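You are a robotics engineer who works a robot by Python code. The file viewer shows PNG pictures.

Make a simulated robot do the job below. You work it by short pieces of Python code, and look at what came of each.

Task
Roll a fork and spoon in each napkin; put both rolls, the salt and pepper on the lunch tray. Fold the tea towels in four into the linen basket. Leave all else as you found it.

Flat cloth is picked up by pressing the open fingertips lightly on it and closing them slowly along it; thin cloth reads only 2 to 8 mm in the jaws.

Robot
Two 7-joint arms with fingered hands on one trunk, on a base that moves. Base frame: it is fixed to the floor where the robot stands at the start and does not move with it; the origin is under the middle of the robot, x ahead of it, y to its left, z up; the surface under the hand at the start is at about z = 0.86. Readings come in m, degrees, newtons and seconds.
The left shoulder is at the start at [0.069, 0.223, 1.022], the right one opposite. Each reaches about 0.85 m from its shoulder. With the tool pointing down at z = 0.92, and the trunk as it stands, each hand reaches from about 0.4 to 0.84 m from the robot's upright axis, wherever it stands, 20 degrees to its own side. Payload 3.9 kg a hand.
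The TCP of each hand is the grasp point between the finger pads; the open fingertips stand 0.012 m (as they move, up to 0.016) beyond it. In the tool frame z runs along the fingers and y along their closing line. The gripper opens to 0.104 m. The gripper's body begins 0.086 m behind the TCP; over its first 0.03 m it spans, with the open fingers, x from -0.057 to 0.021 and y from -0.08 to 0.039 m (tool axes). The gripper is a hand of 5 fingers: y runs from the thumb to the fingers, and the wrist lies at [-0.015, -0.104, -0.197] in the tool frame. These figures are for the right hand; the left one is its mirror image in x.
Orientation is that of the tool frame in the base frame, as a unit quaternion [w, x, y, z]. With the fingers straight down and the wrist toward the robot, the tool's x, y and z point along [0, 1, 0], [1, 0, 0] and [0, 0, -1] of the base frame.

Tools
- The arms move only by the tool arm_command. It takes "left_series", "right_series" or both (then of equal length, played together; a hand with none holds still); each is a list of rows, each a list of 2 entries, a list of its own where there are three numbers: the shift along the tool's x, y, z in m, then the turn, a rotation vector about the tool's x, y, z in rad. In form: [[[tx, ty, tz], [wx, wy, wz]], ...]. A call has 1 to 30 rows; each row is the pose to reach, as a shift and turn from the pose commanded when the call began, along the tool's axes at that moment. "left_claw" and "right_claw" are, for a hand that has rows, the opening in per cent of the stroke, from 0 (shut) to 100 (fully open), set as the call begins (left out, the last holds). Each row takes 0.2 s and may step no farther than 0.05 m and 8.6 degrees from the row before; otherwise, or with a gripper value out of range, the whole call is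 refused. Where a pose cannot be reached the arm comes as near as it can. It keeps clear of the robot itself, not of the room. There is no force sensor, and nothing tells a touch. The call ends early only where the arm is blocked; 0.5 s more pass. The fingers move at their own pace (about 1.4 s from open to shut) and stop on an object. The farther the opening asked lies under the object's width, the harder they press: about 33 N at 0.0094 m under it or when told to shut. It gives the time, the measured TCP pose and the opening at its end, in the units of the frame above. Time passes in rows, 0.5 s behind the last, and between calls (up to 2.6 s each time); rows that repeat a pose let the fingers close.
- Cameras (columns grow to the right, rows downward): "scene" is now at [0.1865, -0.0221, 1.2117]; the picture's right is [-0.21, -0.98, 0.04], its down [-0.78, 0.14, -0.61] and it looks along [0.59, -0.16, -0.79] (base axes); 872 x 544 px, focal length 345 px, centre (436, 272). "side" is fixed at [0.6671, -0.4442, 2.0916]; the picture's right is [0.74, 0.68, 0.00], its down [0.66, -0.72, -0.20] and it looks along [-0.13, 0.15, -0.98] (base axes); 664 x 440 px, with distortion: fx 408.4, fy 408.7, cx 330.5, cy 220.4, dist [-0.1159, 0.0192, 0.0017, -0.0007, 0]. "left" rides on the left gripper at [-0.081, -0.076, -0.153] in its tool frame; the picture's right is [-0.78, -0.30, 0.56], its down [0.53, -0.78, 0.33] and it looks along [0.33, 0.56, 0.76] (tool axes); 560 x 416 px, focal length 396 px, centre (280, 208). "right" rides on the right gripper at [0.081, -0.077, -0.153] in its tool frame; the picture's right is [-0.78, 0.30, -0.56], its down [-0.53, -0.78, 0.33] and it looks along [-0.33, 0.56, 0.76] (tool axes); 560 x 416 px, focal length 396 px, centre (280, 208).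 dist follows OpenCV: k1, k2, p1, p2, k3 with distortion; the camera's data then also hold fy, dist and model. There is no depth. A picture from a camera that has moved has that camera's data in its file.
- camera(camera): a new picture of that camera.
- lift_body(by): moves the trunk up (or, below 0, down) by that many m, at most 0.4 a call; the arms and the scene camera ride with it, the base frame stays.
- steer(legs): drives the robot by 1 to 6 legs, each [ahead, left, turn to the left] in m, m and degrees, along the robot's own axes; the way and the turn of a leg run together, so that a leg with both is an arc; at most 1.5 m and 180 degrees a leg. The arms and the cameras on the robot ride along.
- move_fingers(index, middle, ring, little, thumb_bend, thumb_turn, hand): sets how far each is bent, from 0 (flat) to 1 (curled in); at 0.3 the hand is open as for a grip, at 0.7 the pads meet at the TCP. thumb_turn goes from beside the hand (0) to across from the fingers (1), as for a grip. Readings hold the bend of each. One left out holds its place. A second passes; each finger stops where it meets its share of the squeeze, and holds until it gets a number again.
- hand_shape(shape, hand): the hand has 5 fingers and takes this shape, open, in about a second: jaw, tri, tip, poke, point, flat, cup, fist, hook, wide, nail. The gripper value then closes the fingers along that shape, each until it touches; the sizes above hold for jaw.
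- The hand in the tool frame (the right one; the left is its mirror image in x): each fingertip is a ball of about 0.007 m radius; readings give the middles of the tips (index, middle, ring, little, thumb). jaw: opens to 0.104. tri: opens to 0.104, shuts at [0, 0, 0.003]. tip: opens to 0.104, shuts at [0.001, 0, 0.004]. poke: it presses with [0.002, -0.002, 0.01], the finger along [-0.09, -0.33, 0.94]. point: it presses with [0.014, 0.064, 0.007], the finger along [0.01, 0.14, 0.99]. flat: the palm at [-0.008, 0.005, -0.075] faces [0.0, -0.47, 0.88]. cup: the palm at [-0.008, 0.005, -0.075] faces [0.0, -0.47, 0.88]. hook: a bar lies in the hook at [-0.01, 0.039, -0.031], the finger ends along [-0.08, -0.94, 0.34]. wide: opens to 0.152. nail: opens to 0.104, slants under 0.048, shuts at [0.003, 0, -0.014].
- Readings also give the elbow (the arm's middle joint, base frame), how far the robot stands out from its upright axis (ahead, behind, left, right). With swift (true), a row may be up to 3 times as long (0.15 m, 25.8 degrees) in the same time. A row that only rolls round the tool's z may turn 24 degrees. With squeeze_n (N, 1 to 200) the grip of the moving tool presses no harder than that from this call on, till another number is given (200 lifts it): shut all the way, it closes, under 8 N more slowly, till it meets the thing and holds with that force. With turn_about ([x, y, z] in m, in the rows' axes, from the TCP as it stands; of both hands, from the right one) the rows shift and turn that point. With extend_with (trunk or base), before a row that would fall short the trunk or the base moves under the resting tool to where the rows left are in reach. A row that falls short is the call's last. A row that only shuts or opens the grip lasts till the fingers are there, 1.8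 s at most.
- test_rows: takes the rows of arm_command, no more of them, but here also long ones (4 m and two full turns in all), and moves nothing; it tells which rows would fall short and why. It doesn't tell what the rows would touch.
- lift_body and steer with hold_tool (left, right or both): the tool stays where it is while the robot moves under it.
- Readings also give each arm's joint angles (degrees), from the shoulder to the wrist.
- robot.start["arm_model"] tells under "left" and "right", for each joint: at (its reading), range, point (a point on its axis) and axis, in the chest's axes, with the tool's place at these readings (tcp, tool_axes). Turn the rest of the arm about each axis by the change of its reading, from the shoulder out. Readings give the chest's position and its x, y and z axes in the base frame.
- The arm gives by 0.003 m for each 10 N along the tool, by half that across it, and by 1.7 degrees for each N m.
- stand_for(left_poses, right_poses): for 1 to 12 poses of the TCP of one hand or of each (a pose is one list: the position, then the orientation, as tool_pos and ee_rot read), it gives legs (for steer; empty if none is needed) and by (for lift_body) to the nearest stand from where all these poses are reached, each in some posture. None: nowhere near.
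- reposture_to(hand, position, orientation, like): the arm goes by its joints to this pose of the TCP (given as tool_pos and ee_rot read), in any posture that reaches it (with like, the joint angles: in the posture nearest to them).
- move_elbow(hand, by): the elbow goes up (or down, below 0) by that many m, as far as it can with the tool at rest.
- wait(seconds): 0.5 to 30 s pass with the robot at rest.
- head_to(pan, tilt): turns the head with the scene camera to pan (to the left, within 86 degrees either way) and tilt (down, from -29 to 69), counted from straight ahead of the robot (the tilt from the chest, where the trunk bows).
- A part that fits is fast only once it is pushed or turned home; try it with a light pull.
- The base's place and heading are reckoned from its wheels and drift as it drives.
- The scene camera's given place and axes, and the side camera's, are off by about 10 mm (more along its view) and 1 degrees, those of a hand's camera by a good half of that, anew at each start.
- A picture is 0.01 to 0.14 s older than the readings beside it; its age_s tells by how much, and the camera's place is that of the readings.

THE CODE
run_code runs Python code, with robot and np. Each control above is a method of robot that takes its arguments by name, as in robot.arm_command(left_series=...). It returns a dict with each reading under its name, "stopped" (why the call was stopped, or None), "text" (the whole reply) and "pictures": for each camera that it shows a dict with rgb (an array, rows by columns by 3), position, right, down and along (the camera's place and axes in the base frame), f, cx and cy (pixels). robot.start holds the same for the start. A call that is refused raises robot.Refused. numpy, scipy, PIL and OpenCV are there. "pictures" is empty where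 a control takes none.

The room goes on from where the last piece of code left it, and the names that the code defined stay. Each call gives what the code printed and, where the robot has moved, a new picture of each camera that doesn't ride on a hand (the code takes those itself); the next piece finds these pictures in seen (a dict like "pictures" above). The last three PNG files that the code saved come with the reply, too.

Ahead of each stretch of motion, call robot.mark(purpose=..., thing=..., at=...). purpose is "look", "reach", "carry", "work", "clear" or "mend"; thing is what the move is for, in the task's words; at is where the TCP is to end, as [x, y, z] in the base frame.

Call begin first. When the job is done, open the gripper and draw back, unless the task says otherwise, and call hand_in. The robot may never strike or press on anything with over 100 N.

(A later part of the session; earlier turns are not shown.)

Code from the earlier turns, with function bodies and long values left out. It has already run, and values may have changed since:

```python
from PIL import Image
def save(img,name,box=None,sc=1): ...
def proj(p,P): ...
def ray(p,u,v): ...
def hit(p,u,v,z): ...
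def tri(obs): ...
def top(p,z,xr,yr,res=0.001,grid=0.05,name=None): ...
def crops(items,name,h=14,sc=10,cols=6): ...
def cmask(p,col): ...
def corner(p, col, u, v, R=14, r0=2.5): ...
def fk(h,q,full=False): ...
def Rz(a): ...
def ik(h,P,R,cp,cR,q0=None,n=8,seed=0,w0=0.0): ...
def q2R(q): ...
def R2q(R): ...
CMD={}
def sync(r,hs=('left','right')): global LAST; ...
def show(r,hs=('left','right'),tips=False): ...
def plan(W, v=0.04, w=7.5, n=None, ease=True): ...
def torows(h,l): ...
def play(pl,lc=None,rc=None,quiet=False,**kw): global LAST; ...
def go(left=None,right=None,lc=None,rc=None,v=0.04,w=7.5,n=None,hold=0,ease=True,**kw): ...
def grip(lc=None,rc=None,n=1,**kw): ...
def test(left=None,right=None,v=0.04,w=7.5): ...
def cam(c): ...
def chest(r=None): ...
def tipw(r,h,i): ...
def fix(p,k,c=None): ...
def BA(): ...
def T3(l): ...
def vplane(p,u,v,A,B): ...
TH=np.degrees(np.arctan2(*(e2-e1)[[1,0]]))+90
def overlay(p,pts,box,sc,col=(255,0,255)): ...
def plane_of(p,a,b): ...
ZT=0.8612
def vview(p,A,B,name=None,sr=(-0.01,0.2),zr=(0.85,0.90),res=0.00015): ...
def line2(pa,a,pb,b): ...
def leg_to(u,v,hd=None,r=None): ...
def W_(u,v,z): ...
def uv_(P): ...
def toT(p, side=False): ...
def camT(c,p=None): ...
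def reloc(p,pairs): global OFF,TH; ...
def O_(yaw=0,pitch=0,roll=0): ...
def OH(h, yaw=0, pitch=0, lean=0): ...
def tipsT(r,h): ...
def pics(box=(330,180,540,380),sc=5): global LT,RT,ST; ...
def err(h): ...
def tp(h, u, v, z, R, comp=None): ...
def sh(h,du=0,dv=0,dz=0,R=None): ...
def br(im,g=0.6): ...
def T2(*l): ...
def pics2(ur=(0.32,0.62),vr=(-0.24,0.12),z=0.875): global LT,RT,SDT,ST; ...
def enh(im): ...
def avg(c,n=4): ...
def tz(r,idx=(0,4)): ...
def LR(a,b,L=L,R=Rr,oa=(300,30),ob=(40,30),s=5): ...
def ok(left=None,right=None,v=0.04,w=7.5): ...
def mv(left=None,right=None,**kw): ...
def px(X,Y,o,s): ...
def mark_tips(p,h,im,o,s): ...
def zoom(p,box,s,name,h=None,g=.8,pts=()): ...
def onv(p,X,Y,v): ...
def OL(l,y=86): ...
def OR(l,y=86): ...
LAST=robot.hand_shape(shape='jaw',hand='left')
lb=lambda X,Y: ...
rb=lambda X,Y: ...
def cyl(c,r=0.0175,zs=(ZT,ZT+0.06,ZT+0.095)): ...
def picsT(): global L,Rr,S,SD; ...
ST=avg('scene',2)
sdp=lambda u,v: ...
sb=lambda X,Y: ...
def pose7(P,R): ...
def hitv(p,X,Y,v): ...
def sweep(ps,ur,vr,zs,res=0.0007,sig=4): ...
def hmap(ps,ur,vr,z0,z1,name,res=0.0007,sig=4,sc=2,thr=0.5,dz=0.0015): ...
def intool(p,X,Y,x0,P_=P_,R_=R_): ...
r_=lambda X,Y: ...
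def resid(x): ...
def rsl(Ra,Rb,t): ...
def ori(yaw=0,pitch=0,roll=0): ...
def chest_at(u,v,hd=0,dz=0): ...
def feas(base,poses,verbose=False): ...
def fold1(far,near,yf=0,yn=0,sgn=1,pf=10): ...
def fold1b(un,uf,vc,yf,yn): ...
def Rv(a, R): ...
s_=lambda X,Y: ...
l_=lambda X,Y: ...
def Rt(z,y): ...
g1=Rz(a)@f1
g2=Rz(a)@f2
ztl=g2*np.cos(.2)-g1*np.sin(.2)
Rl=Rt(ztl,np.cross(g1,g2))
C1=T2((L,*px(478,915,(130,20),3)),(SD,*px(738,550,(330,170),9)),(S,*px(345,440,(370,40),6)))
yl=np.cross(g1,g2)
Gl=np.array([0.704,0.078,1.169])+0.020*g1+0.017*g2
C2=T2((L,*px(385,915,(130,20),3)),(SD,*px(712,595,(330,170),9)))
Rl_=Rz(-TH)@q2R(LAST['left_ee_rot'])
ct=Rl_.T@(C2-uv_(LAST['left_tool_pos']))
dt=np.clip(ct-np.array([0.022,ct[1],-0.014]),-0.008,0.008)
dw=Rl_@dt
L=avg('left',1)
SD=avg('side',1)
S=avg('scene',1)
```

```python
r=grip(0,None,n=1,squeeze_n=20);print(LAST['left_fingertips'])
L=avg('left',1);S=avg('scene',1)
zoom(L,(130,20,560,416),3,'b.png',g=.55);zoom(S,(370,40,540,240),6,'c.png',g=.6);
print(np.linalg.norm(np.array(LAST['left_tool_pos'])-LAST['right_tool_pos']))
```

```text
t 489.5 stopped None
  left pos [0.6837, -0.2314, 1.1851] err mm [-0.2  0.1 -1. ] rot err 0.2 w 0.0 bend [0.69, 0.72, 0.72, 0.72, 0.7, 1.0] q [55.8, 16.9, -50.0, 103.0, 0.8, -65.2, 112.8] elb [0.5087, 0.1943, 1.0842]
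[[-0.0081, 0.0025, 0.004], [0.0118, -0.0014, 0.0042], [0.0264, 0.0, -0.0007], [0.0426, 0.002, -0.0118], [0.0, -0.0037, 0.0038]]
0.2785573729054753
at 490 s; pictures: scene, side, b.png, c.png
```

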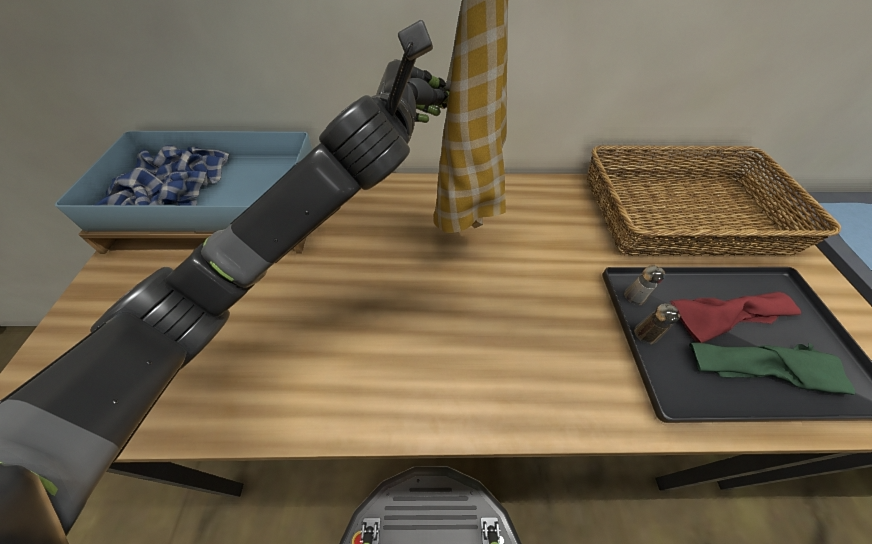

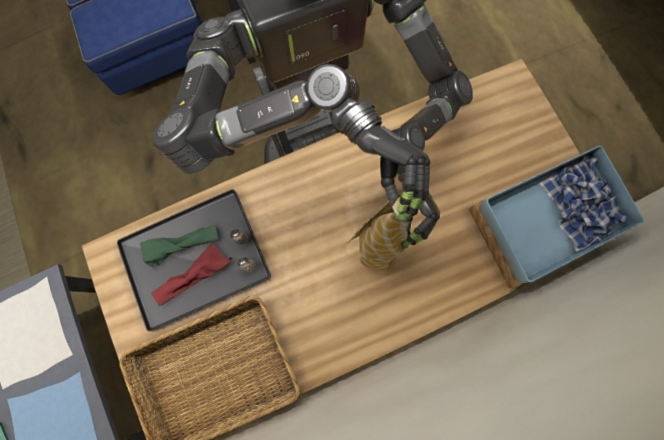

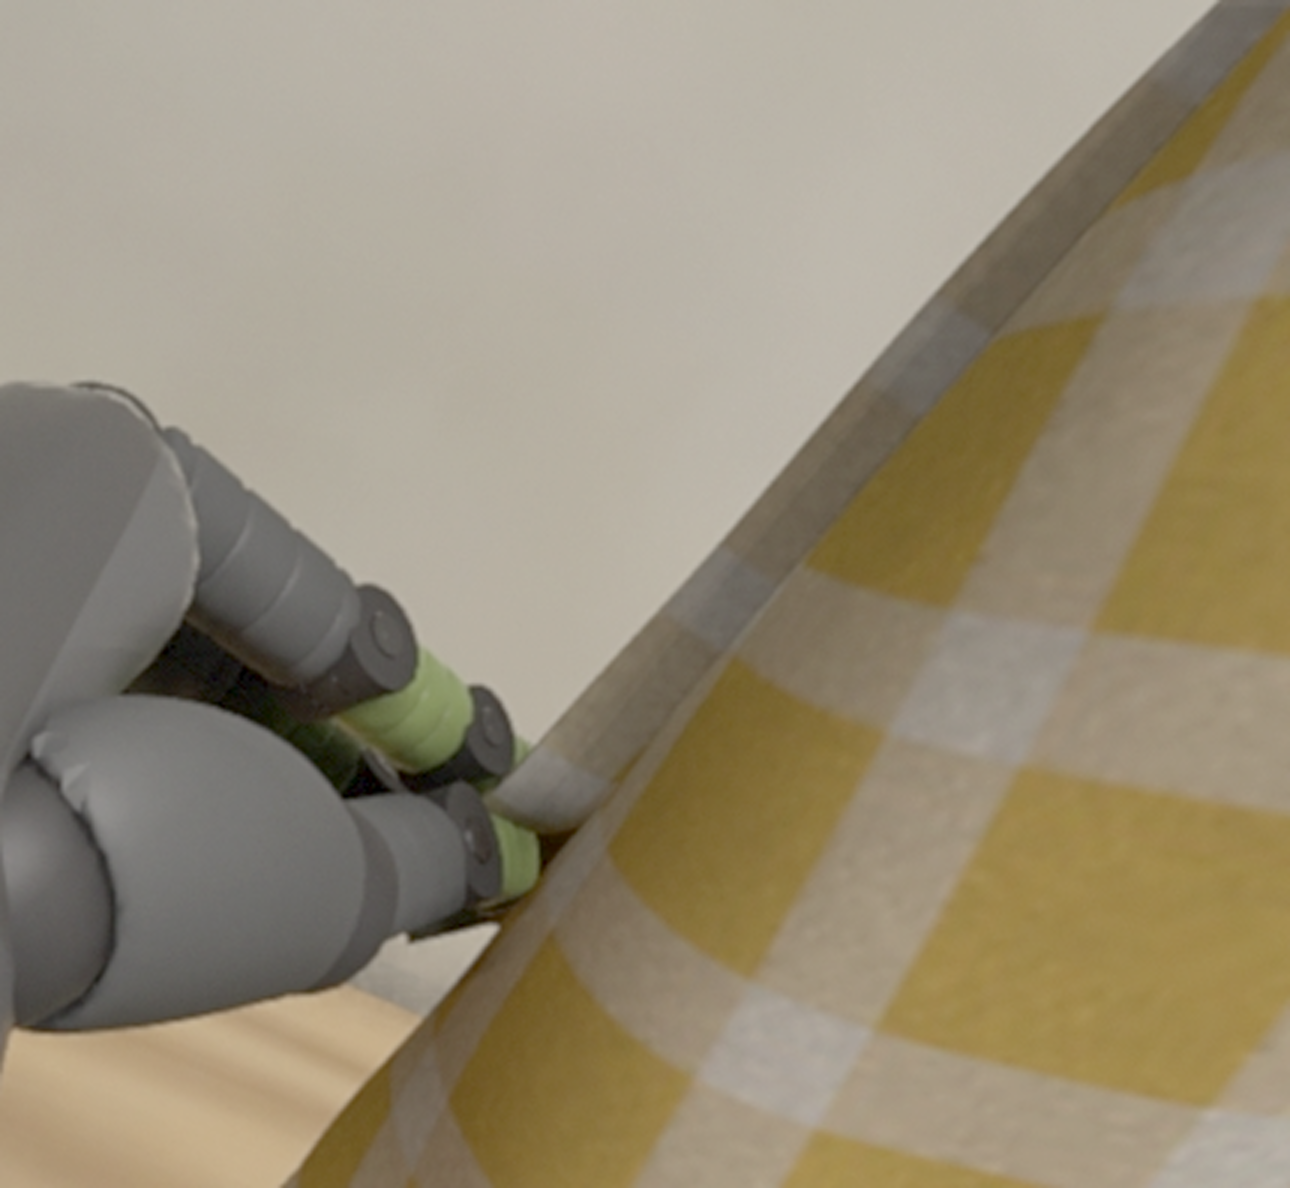

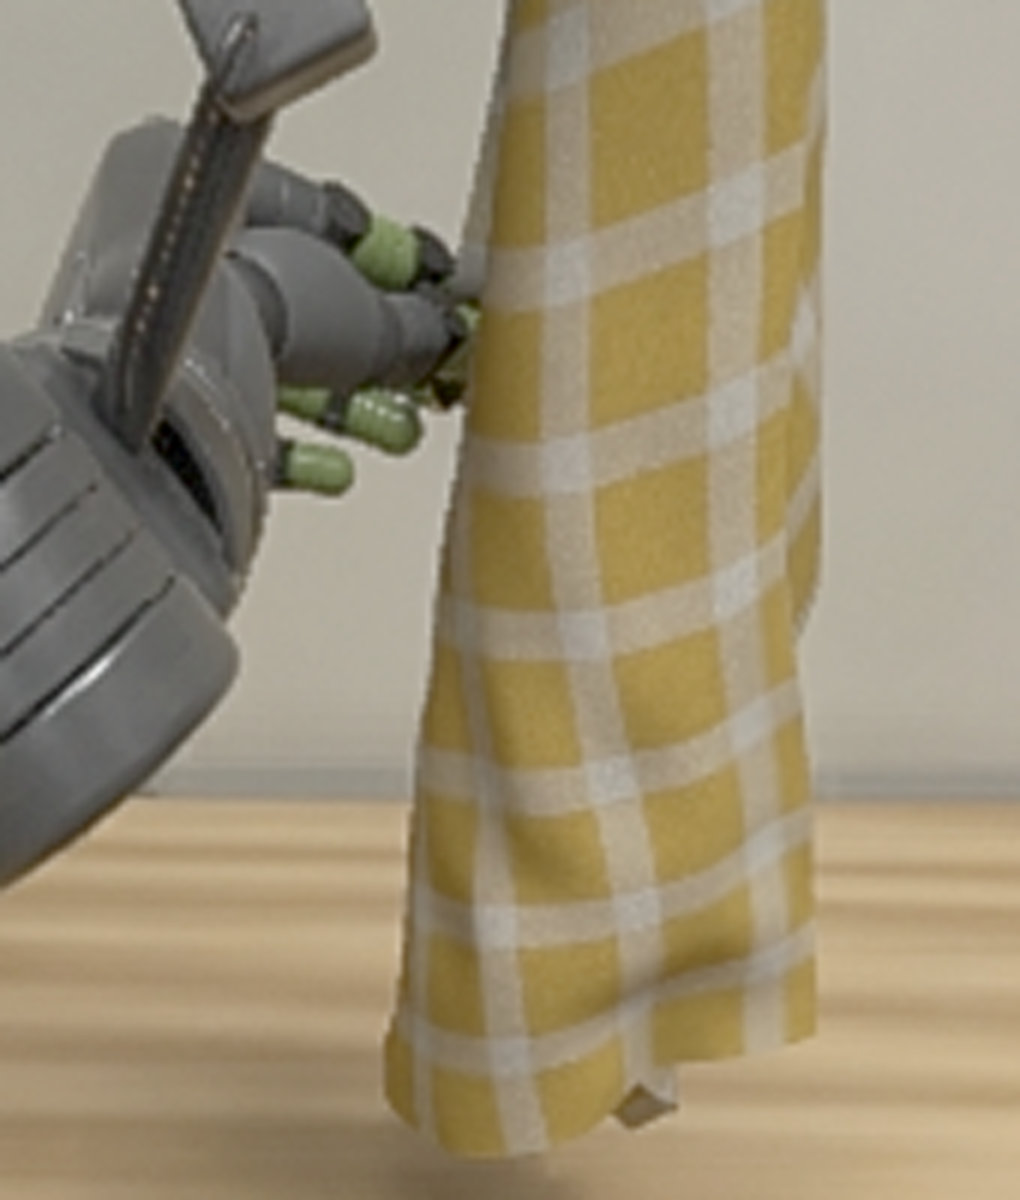

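```python
C0=uv_(CMD['left'][0]);D0=uv_(CMD['right'][0]);C1=np.array([0.70,0.19,1.36]);D1=np.array([0.70,-0.083,1.36])
RL1=OH('left',5,35,-12);RR1=Rv(62,OH('right',90,45,0))
WL=[];WR=[]
for t in(0.25,0.5,0.75,1):
    m=(C0+D0)/2*(1-t)+(C1+D1)/2*t;d_=(C0-D0)*(1-t)+(C1-D1)*t;d_*=0.273/np.linalg.norm(d_)
    WL.append((W_(*(m+d_/2)),rsl(CMD['left'][1],RL1,t)));WR.append((W_(*(m-d_/2)),rsl(CMD['right'][1],RR1,t)))
robot.mark(purpose='work',thing='yellow tea towel, spread by its short edge',at=W_(*D1).tolist())
r=mv(WL,WR,v=0.018,w=5)
S=avg('scene',1);L=avg('left',1);Rr=avg('right',1);SD=avg('side',1)
save(br(S['rgb'],.7),'c.png',box=(250,0,650,330),sc=3.5);save(br(np.hstack([L['rgb'],Rr['rgb']]),.7),'b.png',sc=1.6);zoom(SD,(280,130,520,330),5,'a.png',g=.7);
```

```text
t 493.6 stopped None
  left pos [0.7144, -0.1007, 1.358] err mm [-2.4 -2.8 -2. ] rot err 0.2 w 0.0 bend [0.68, 0.72, 0.72, 0.72, 0.7, 1.0] q [94.0, 36.7, -55.2, 99.9, 48.1, -72.7, 52.8] elb [0.5544, 0.2885, 1.2783]
  right pos [0.609, -0.3498, 1.3611] err mm [ 0.1 -1.1  1.1] rot err 0.6 w 0.0 bend [0.7, 0.72, 0.72, 0.72, 0.7, 1.0] q [86.7, 37.4, -45.8, 60.2, 139.0, -75.2, -116.4] elb [0.2249, -0.4634, 1.244]
at 494 s; pictures: scene, side, c.png, b.png, a.png
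```

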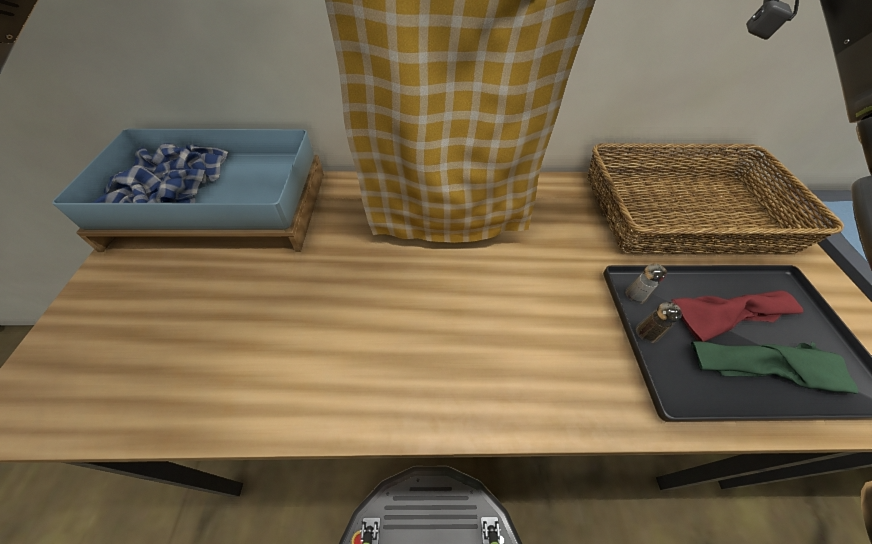

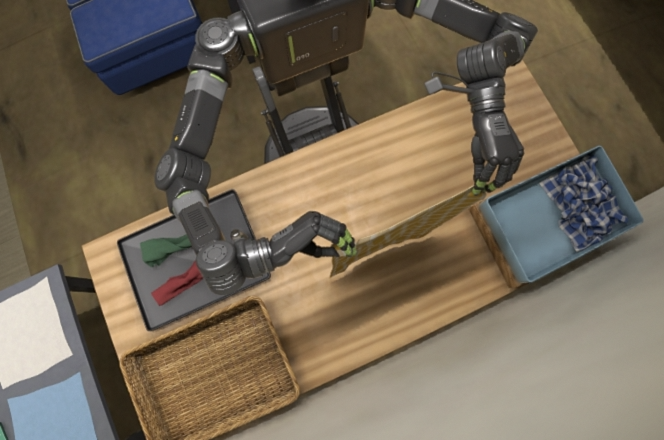

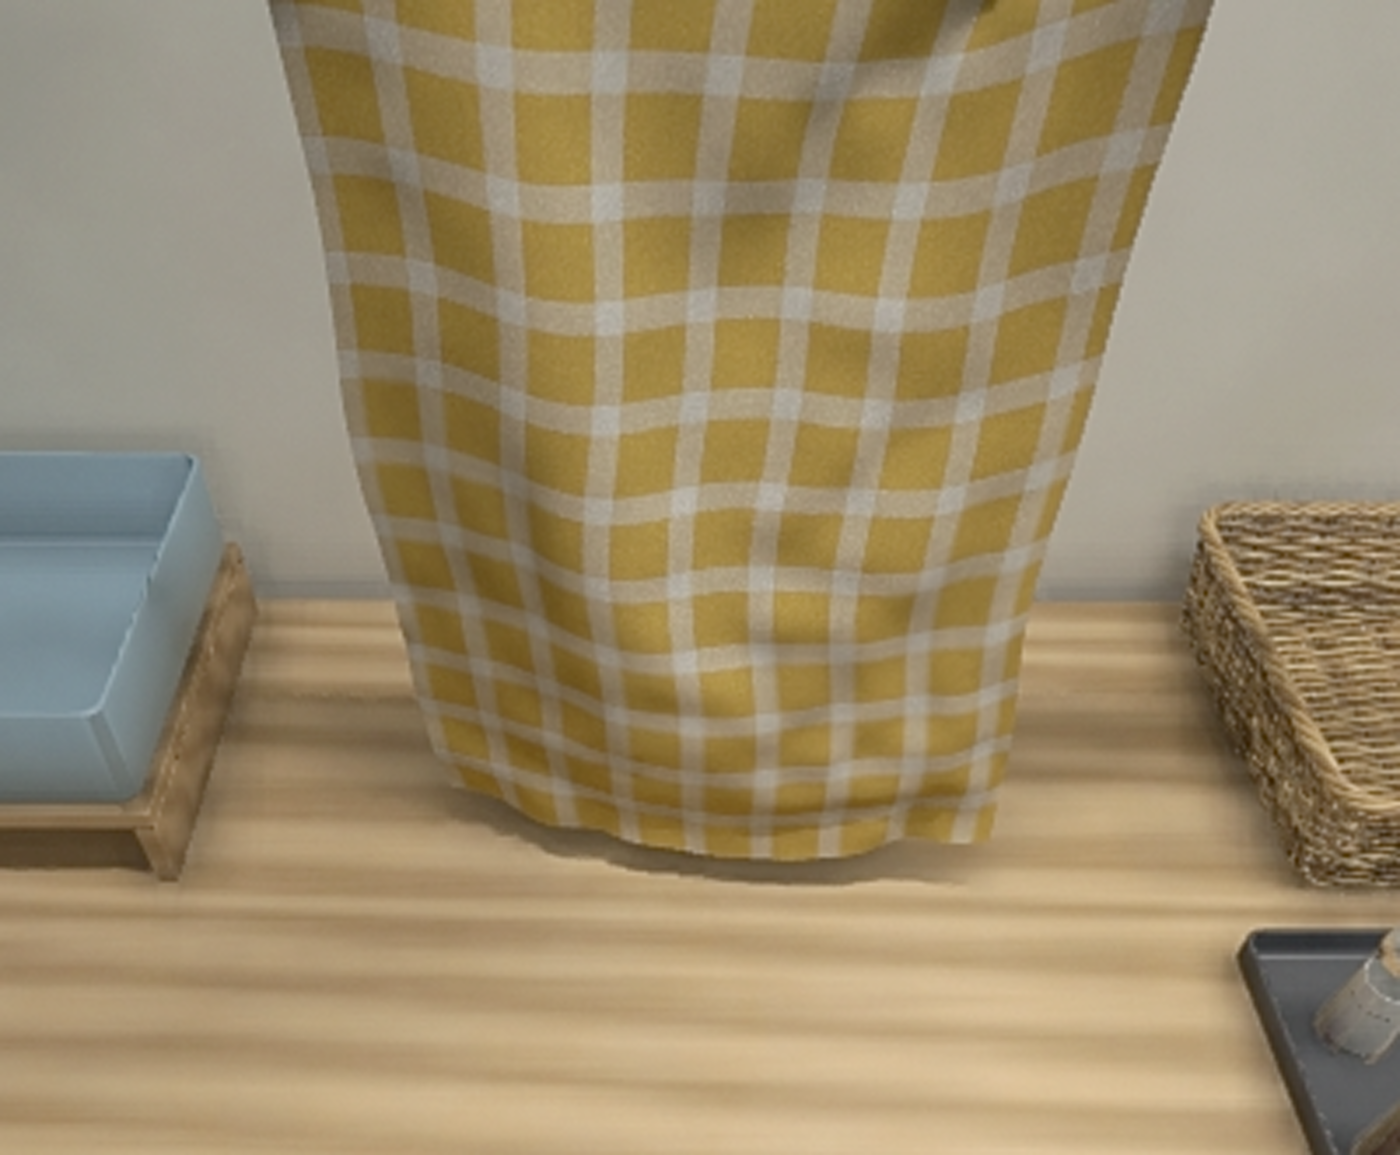

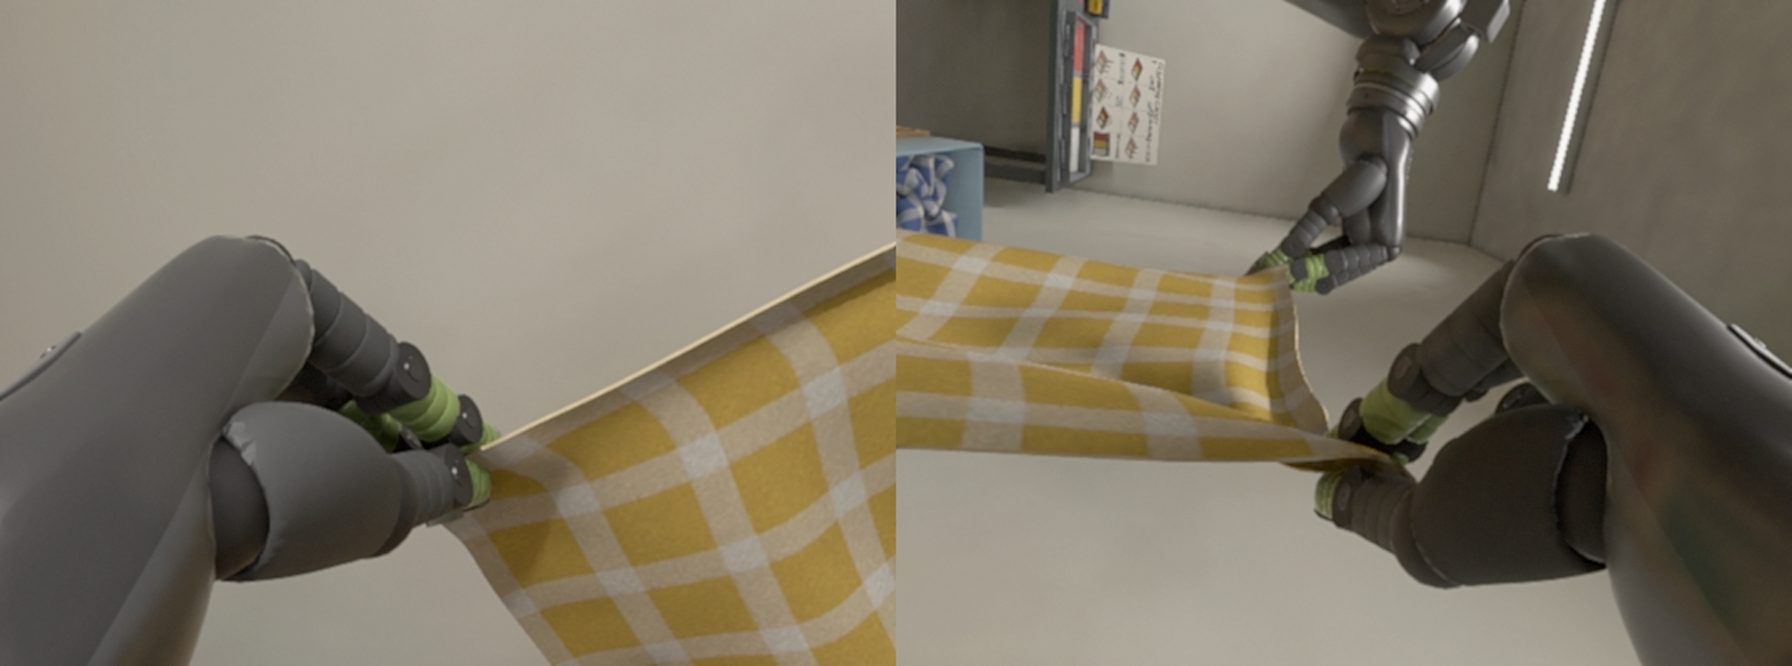

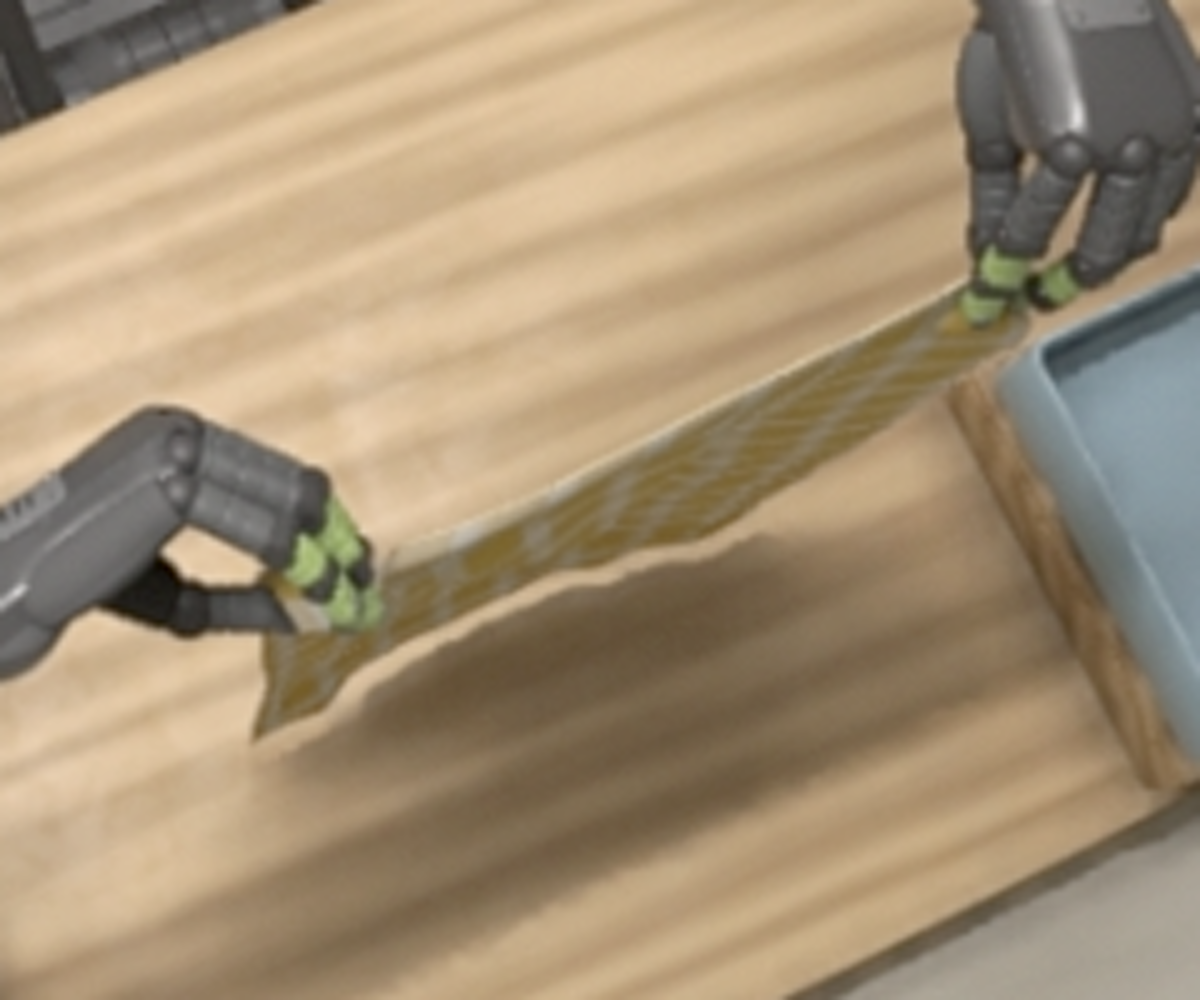

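```python
S=avg('scene',2);SD=avg('side',2)
zoom(S,(340,170,560,270),7,'c.png',g=.6);zoom(SD,(310,170,500,300),8,'a.png',g=.6)
```

```text
at 495 s; pictures: c.png, a.png
```

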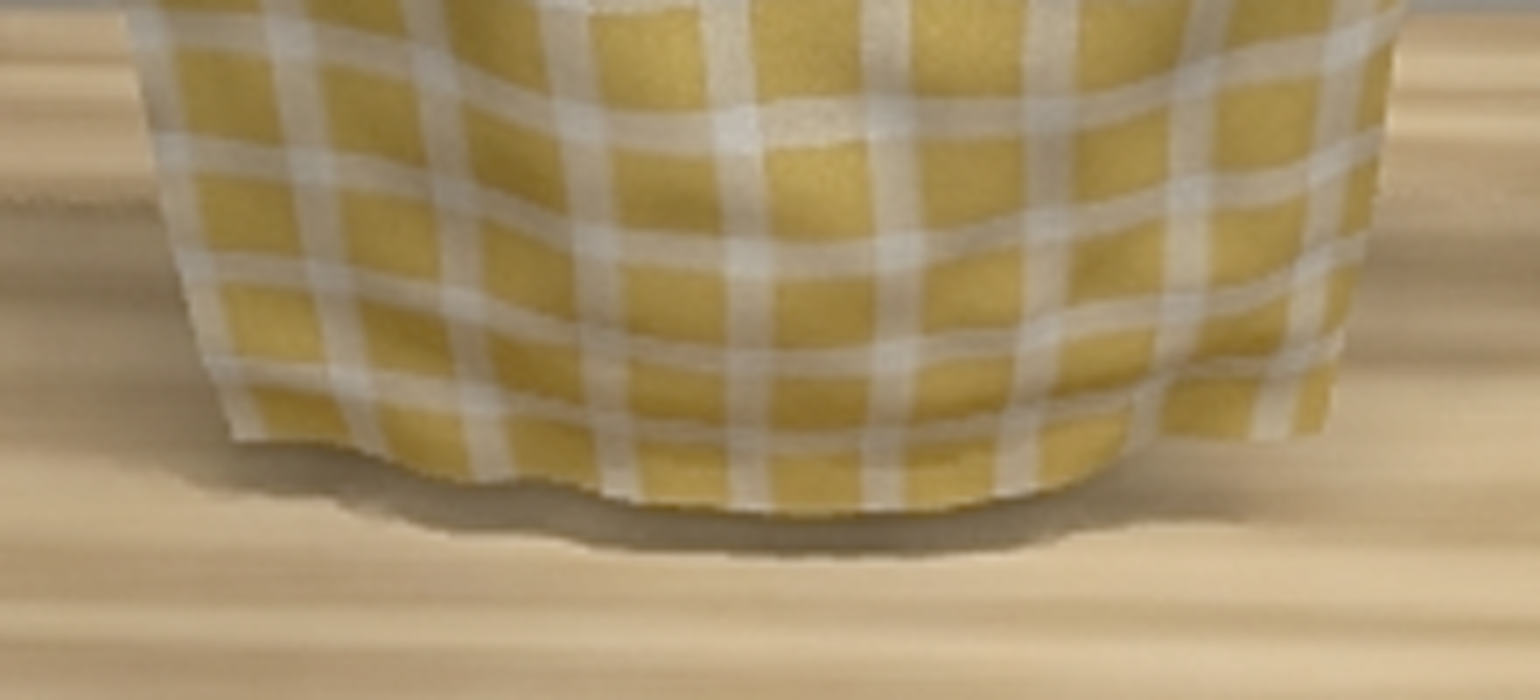

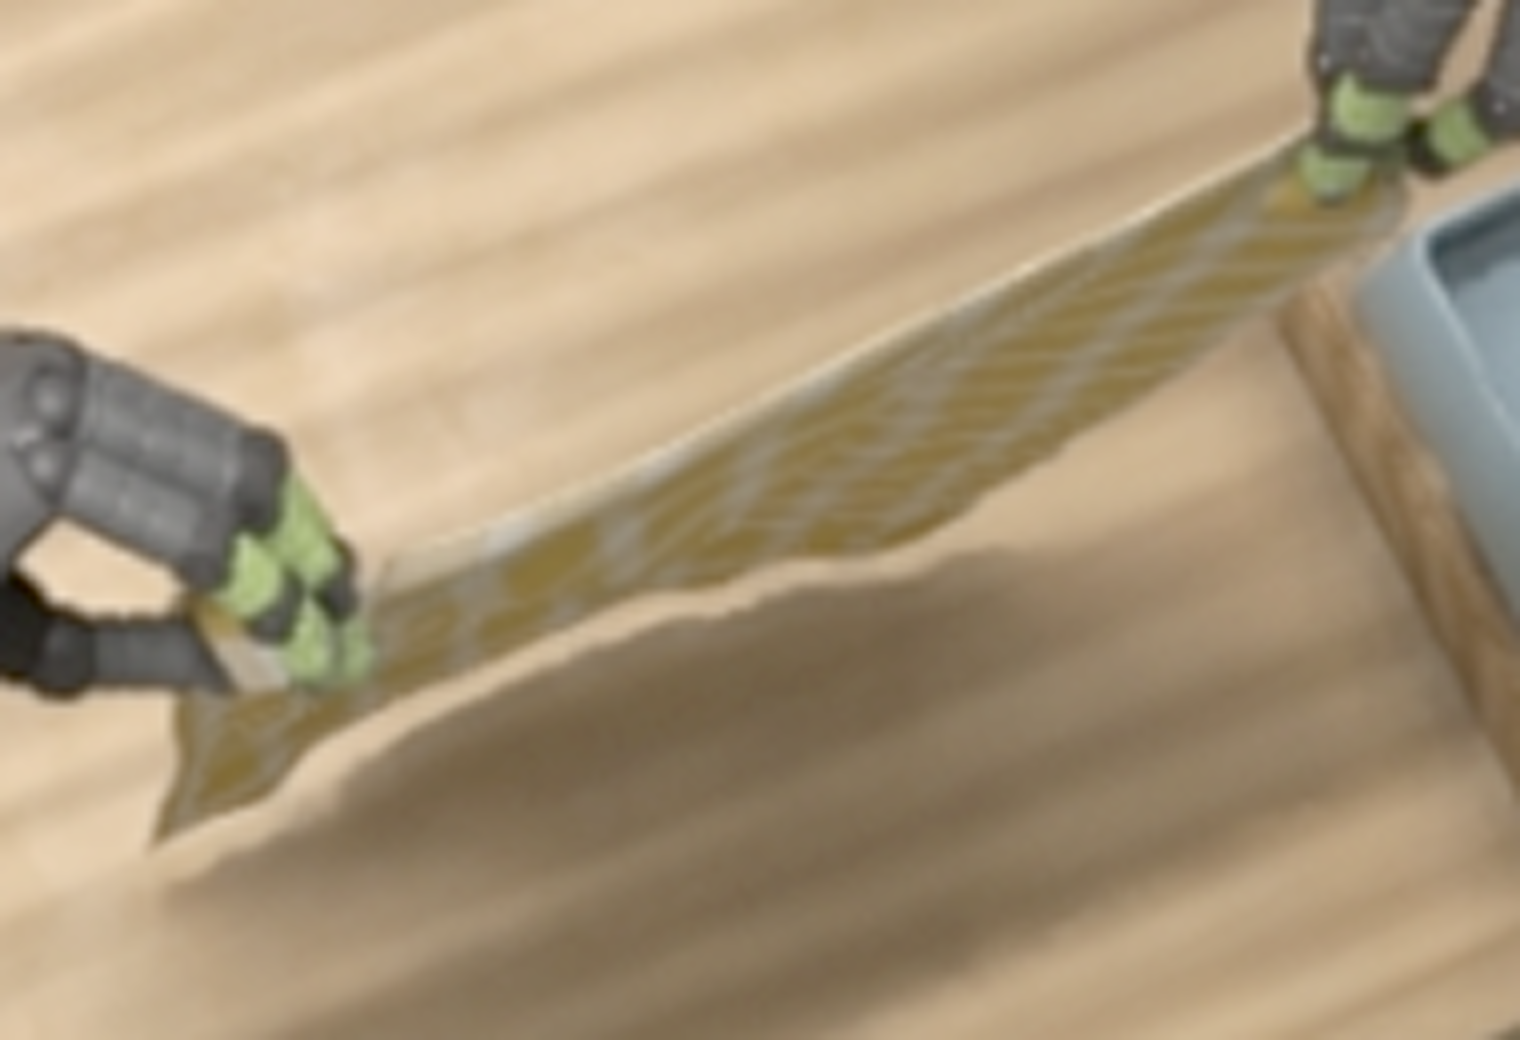

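```python
bR=T2((S,*px(1322,432,(340,170),7)),(SD,*px(153,850,(310,170),8)));bL=T2((S,*px(232,440,(340,170),7)),(SD,*px(885,545,(310,170),8)))
Lh=1.36-(bR[2]+bL[2])/2+0.003;zc=ZT+Lh;print('Lh',Lh)
u0=0.725;vL,vR=0.19,-0.085
PH1=[(0.705,zc+0.004,(8,33,-12),60,45),(0.655,zc-0.04,(12,30,-12),58,42),(0.575,zc-0.125,(25,24,-10),50,38),(0.478,zc-0.238,(38,12,-8),40,30)]
WL=[(W_(u,vL,z),OH('left',*o)) for u,z,o,a,p in PH1];WR=[(W_(u,vR,z),Rv(a,OH('right',90,p,0))) for u,z,o,a,p in PH1]
PH2=[(0.495,zc-0.268,(36,8,-8),32,27),(0.57,zc-0.322,(28,0,-6),22,22),(0.65,zc-0.392,(20,-5,-5),14,18),(0.695,ZT+0.035,(16,-8,-5),12,15)]
WL2=[(W_(u,vL,z),OH('left',*o)) for u,z,o,a,p in PH2];WR2=[(W_(u,vR,z),Rv(a,OH('right',88,p,0))) for u,z,o,a,p in PH2]
good=ok(WL+WL2,WR+WR2);print(good)
if good and 0.44<Lh<0.5:
    robot.mark(purpose='work',thing='yellow tea towel, first fold',at=W_(0.70,vR,0.88).tolist())
    r=mv(WL,WR,v=[0.012,0.018,0.024,0.024],w=6)
    pics2((0.40,0.82),(-0.17,0.27),0.863);save(br(ST['rgb'],.7),'c.png',box=(220,60,720,400),sc=3)
```

```text
[ 0.7032 -0.1289  0.9145] [[-1.7, -0.5], [-1.2, 0.1]]
[0.7137 0.1813 0.8954] [[5.9, 1.2], [3.9, -1.7]]
Lh 0.45803951691955613
True
t 499.7 stopped None
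  left pos [0.5114, -0.0108, 1.0817] err mm [-1.4 -0.5  0.5] rot err 0.1 w 0.0 bend [0.67, 0.72, 0.72, 0.72, 0.7, 1.0] q [63.4, 63.7, -59.7, 137.8, 64.5, -57.6, 39.0] elb [0.4819, 0.4327, 1.1874]
  right pos [0.4027, -0.2593, 1.082] err mm [-1.5  3.6  0.8] rot err 0.5 w 0.0 bend [0.67, 0.72, 0.72, 0.72, 0.71, 1.0] q [38.5, 79.3, -47.9, 126.8, 139.3, -33.4, -109.4] elb [-0.0185, -0.4971, 1.1975]
at 500 s; pictures: scene, side, b.png, c.png
```

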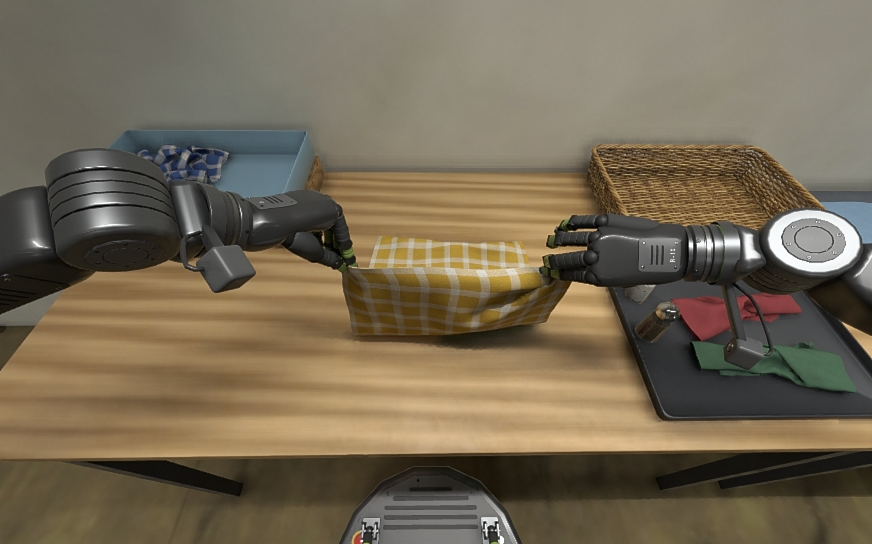

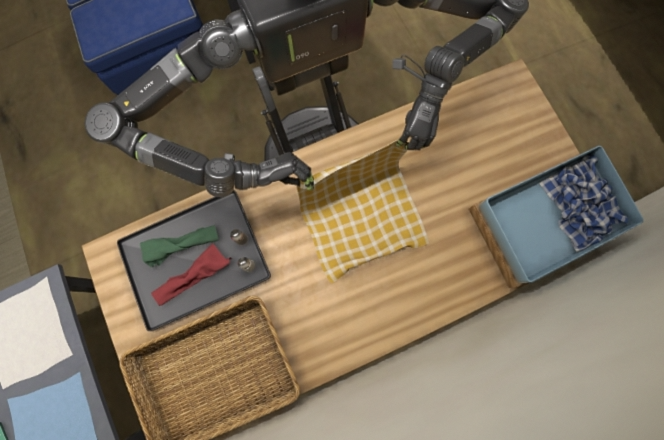

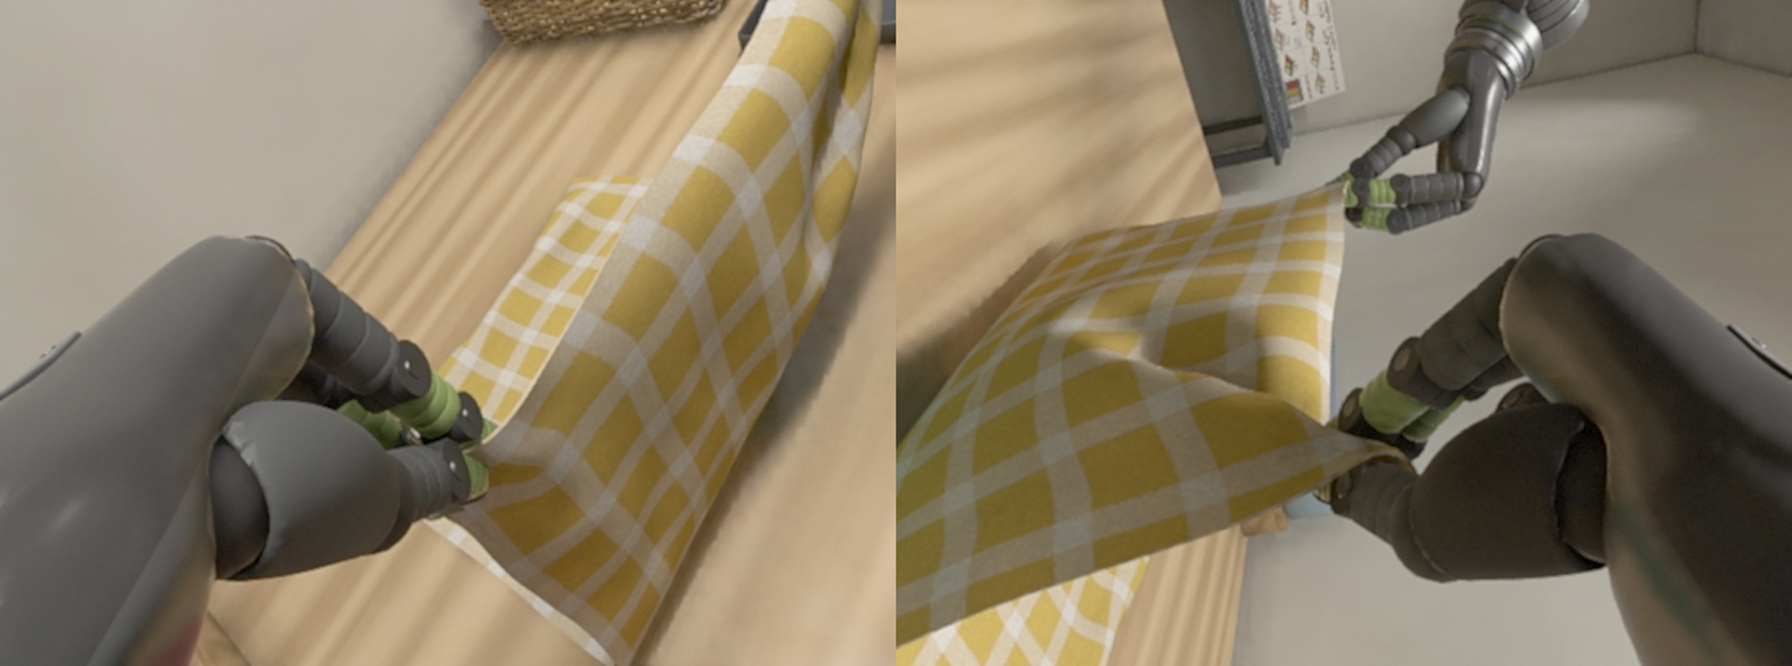

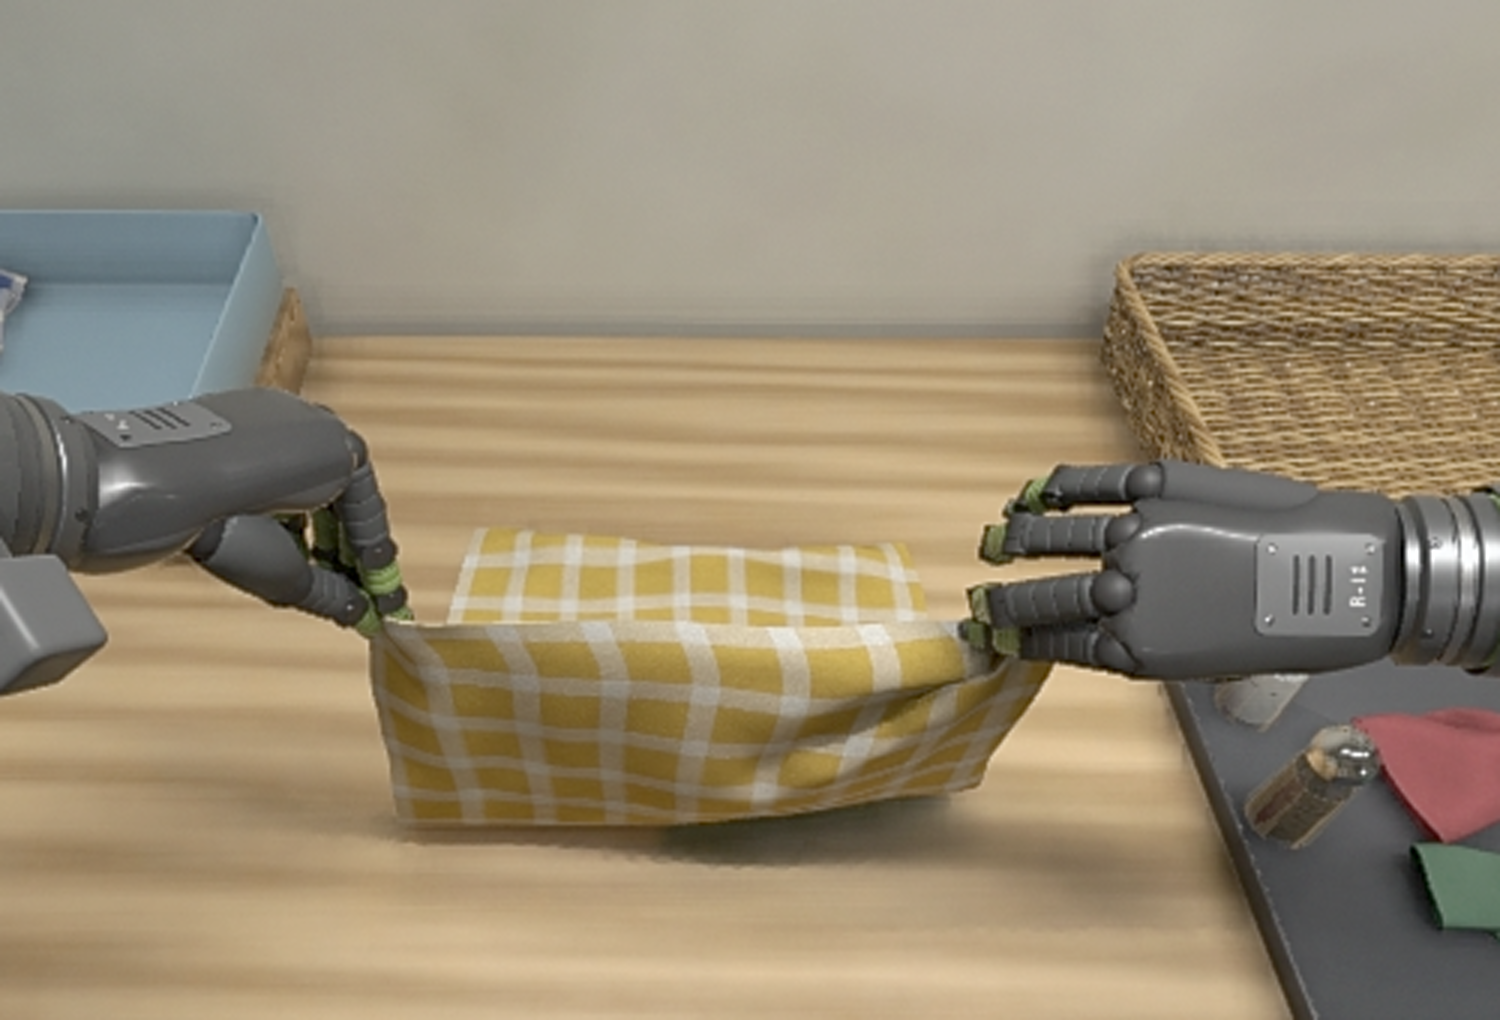

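```python
S=avg('scene',2);SD=avg('side',3)
a=top(SD,0.864,(0.44,0.78),(-0.18,0.27),res=0.0006,grid=0.02);b=top(S,0.864,(0.44,0.78),(-0.18,0.27),res=0.0006,grid=0.02)
Image.fromarray(br(np.hstack([a,b]),.8)).save('a.png')
```

```text
at 501 s; pictures: a.png
```

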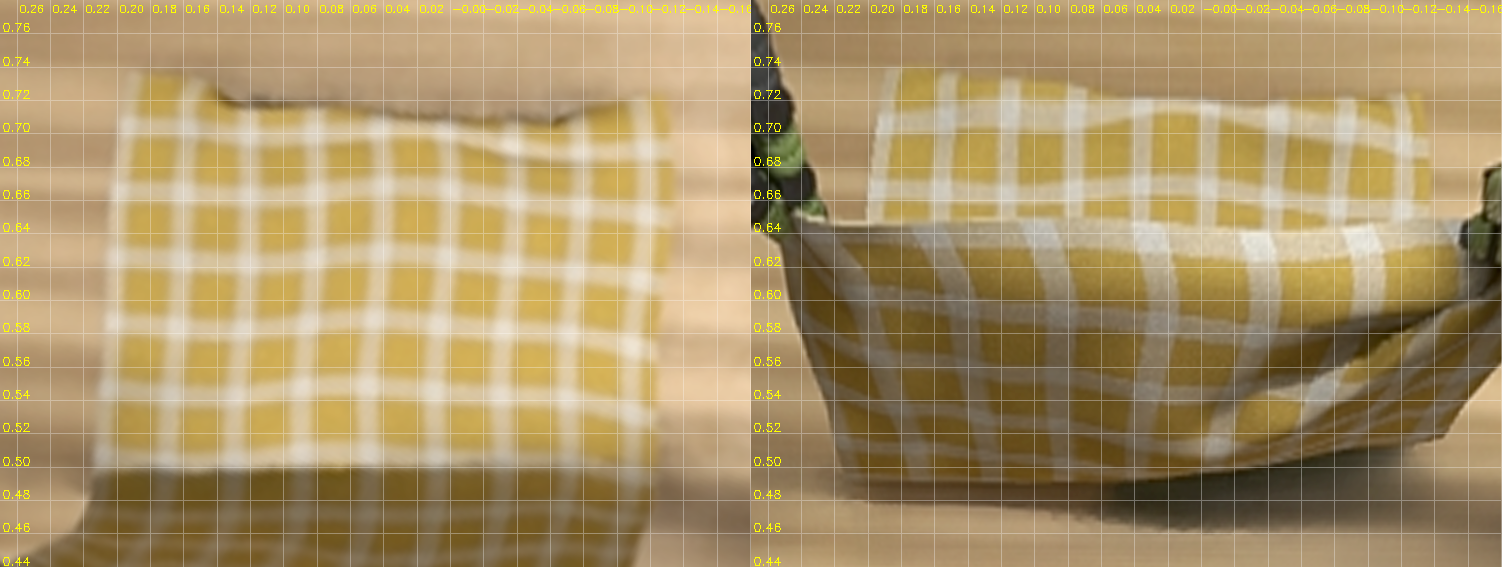

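```python
TL=np.array([0.716,0.174]);TR=np.array([0.692,-0.100])
PH2=[(0.07,zc-0.268,(36,8,-8),32,27),(0.42,zc-0.322,(28,0,-6),22,22),(0.78,zc-0.39,(20,-5,-5),14,18),(1.0,ZT+0.030,(14,-8,-5),12,15)]
sL=uv_(CMD['left'][0])[:2];sR=uv_(CMD['right'][0])[:2]
WL2=[(W_(*(sL+(TL-sL)*t),z),OH('left',*o)) for t,z,o,a,p in PH2];WR2=[(W_(*(sR+(TR-sR)*t),z),Rv(a,OH('right',88,p,0))) for t,z,o,a,p in PH2]
r=mv(WL2,WR2,v=[0.016,0.022,0.02,0.014],w=6)
def pics3(ur,vr,z=0.866,box=(280,170,640,360),s=4):
    global S,L,Rr,SD
    S=avg('scene',2);SD=avg('side',2);L=avg('left',1);Rr=avg('right',1)
    res=max((vr[1]-vr[0])/780,(ur[1]-ur[0])/640)
    a=top(SD,z,ur,vr,res=res,grid=0.02);b=top(S,z,ur,vr,res=res,grid=0.02)
    Image.fromarray(br(np.hstack([a,b]),.8)).save('a.png');save(br(np.hstack([L['rgb'],Rr['rgb']]),.75),'b.png',sc=1.6)
pics3((0.44,0.80),(-0.18,0.27))
```

```text
t 504.9 stopped None
  left pos [0.7223, -0.1209, 0.8906] err mm [-2.8 -1.9 -0.6] rot err 0.3 w 0.0 bend [0.66, 0.72, 0.72, 0.72, 0.7, 1.0] q [65.7, 23.5, -73.3, 67.6, 56.3, -59.5, 32.5] elb [0.5367, 0.2166, 1.1218]
  right pos [0.5958, -0.3604, 0.8919] err mm [0.9 0.8 0.7] rot err 0.7 w 0.0 bend [0.66, 0.72, 0.72, 0.72, 0.71, 1.0] q [60.2, 33.3, -65.2, 52.6, 120.2, -62.9, -97.1] elb [0.2189, -0.4347, 1.1113]
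at 505 s; pictures: scene, side, a.png, b.png
```

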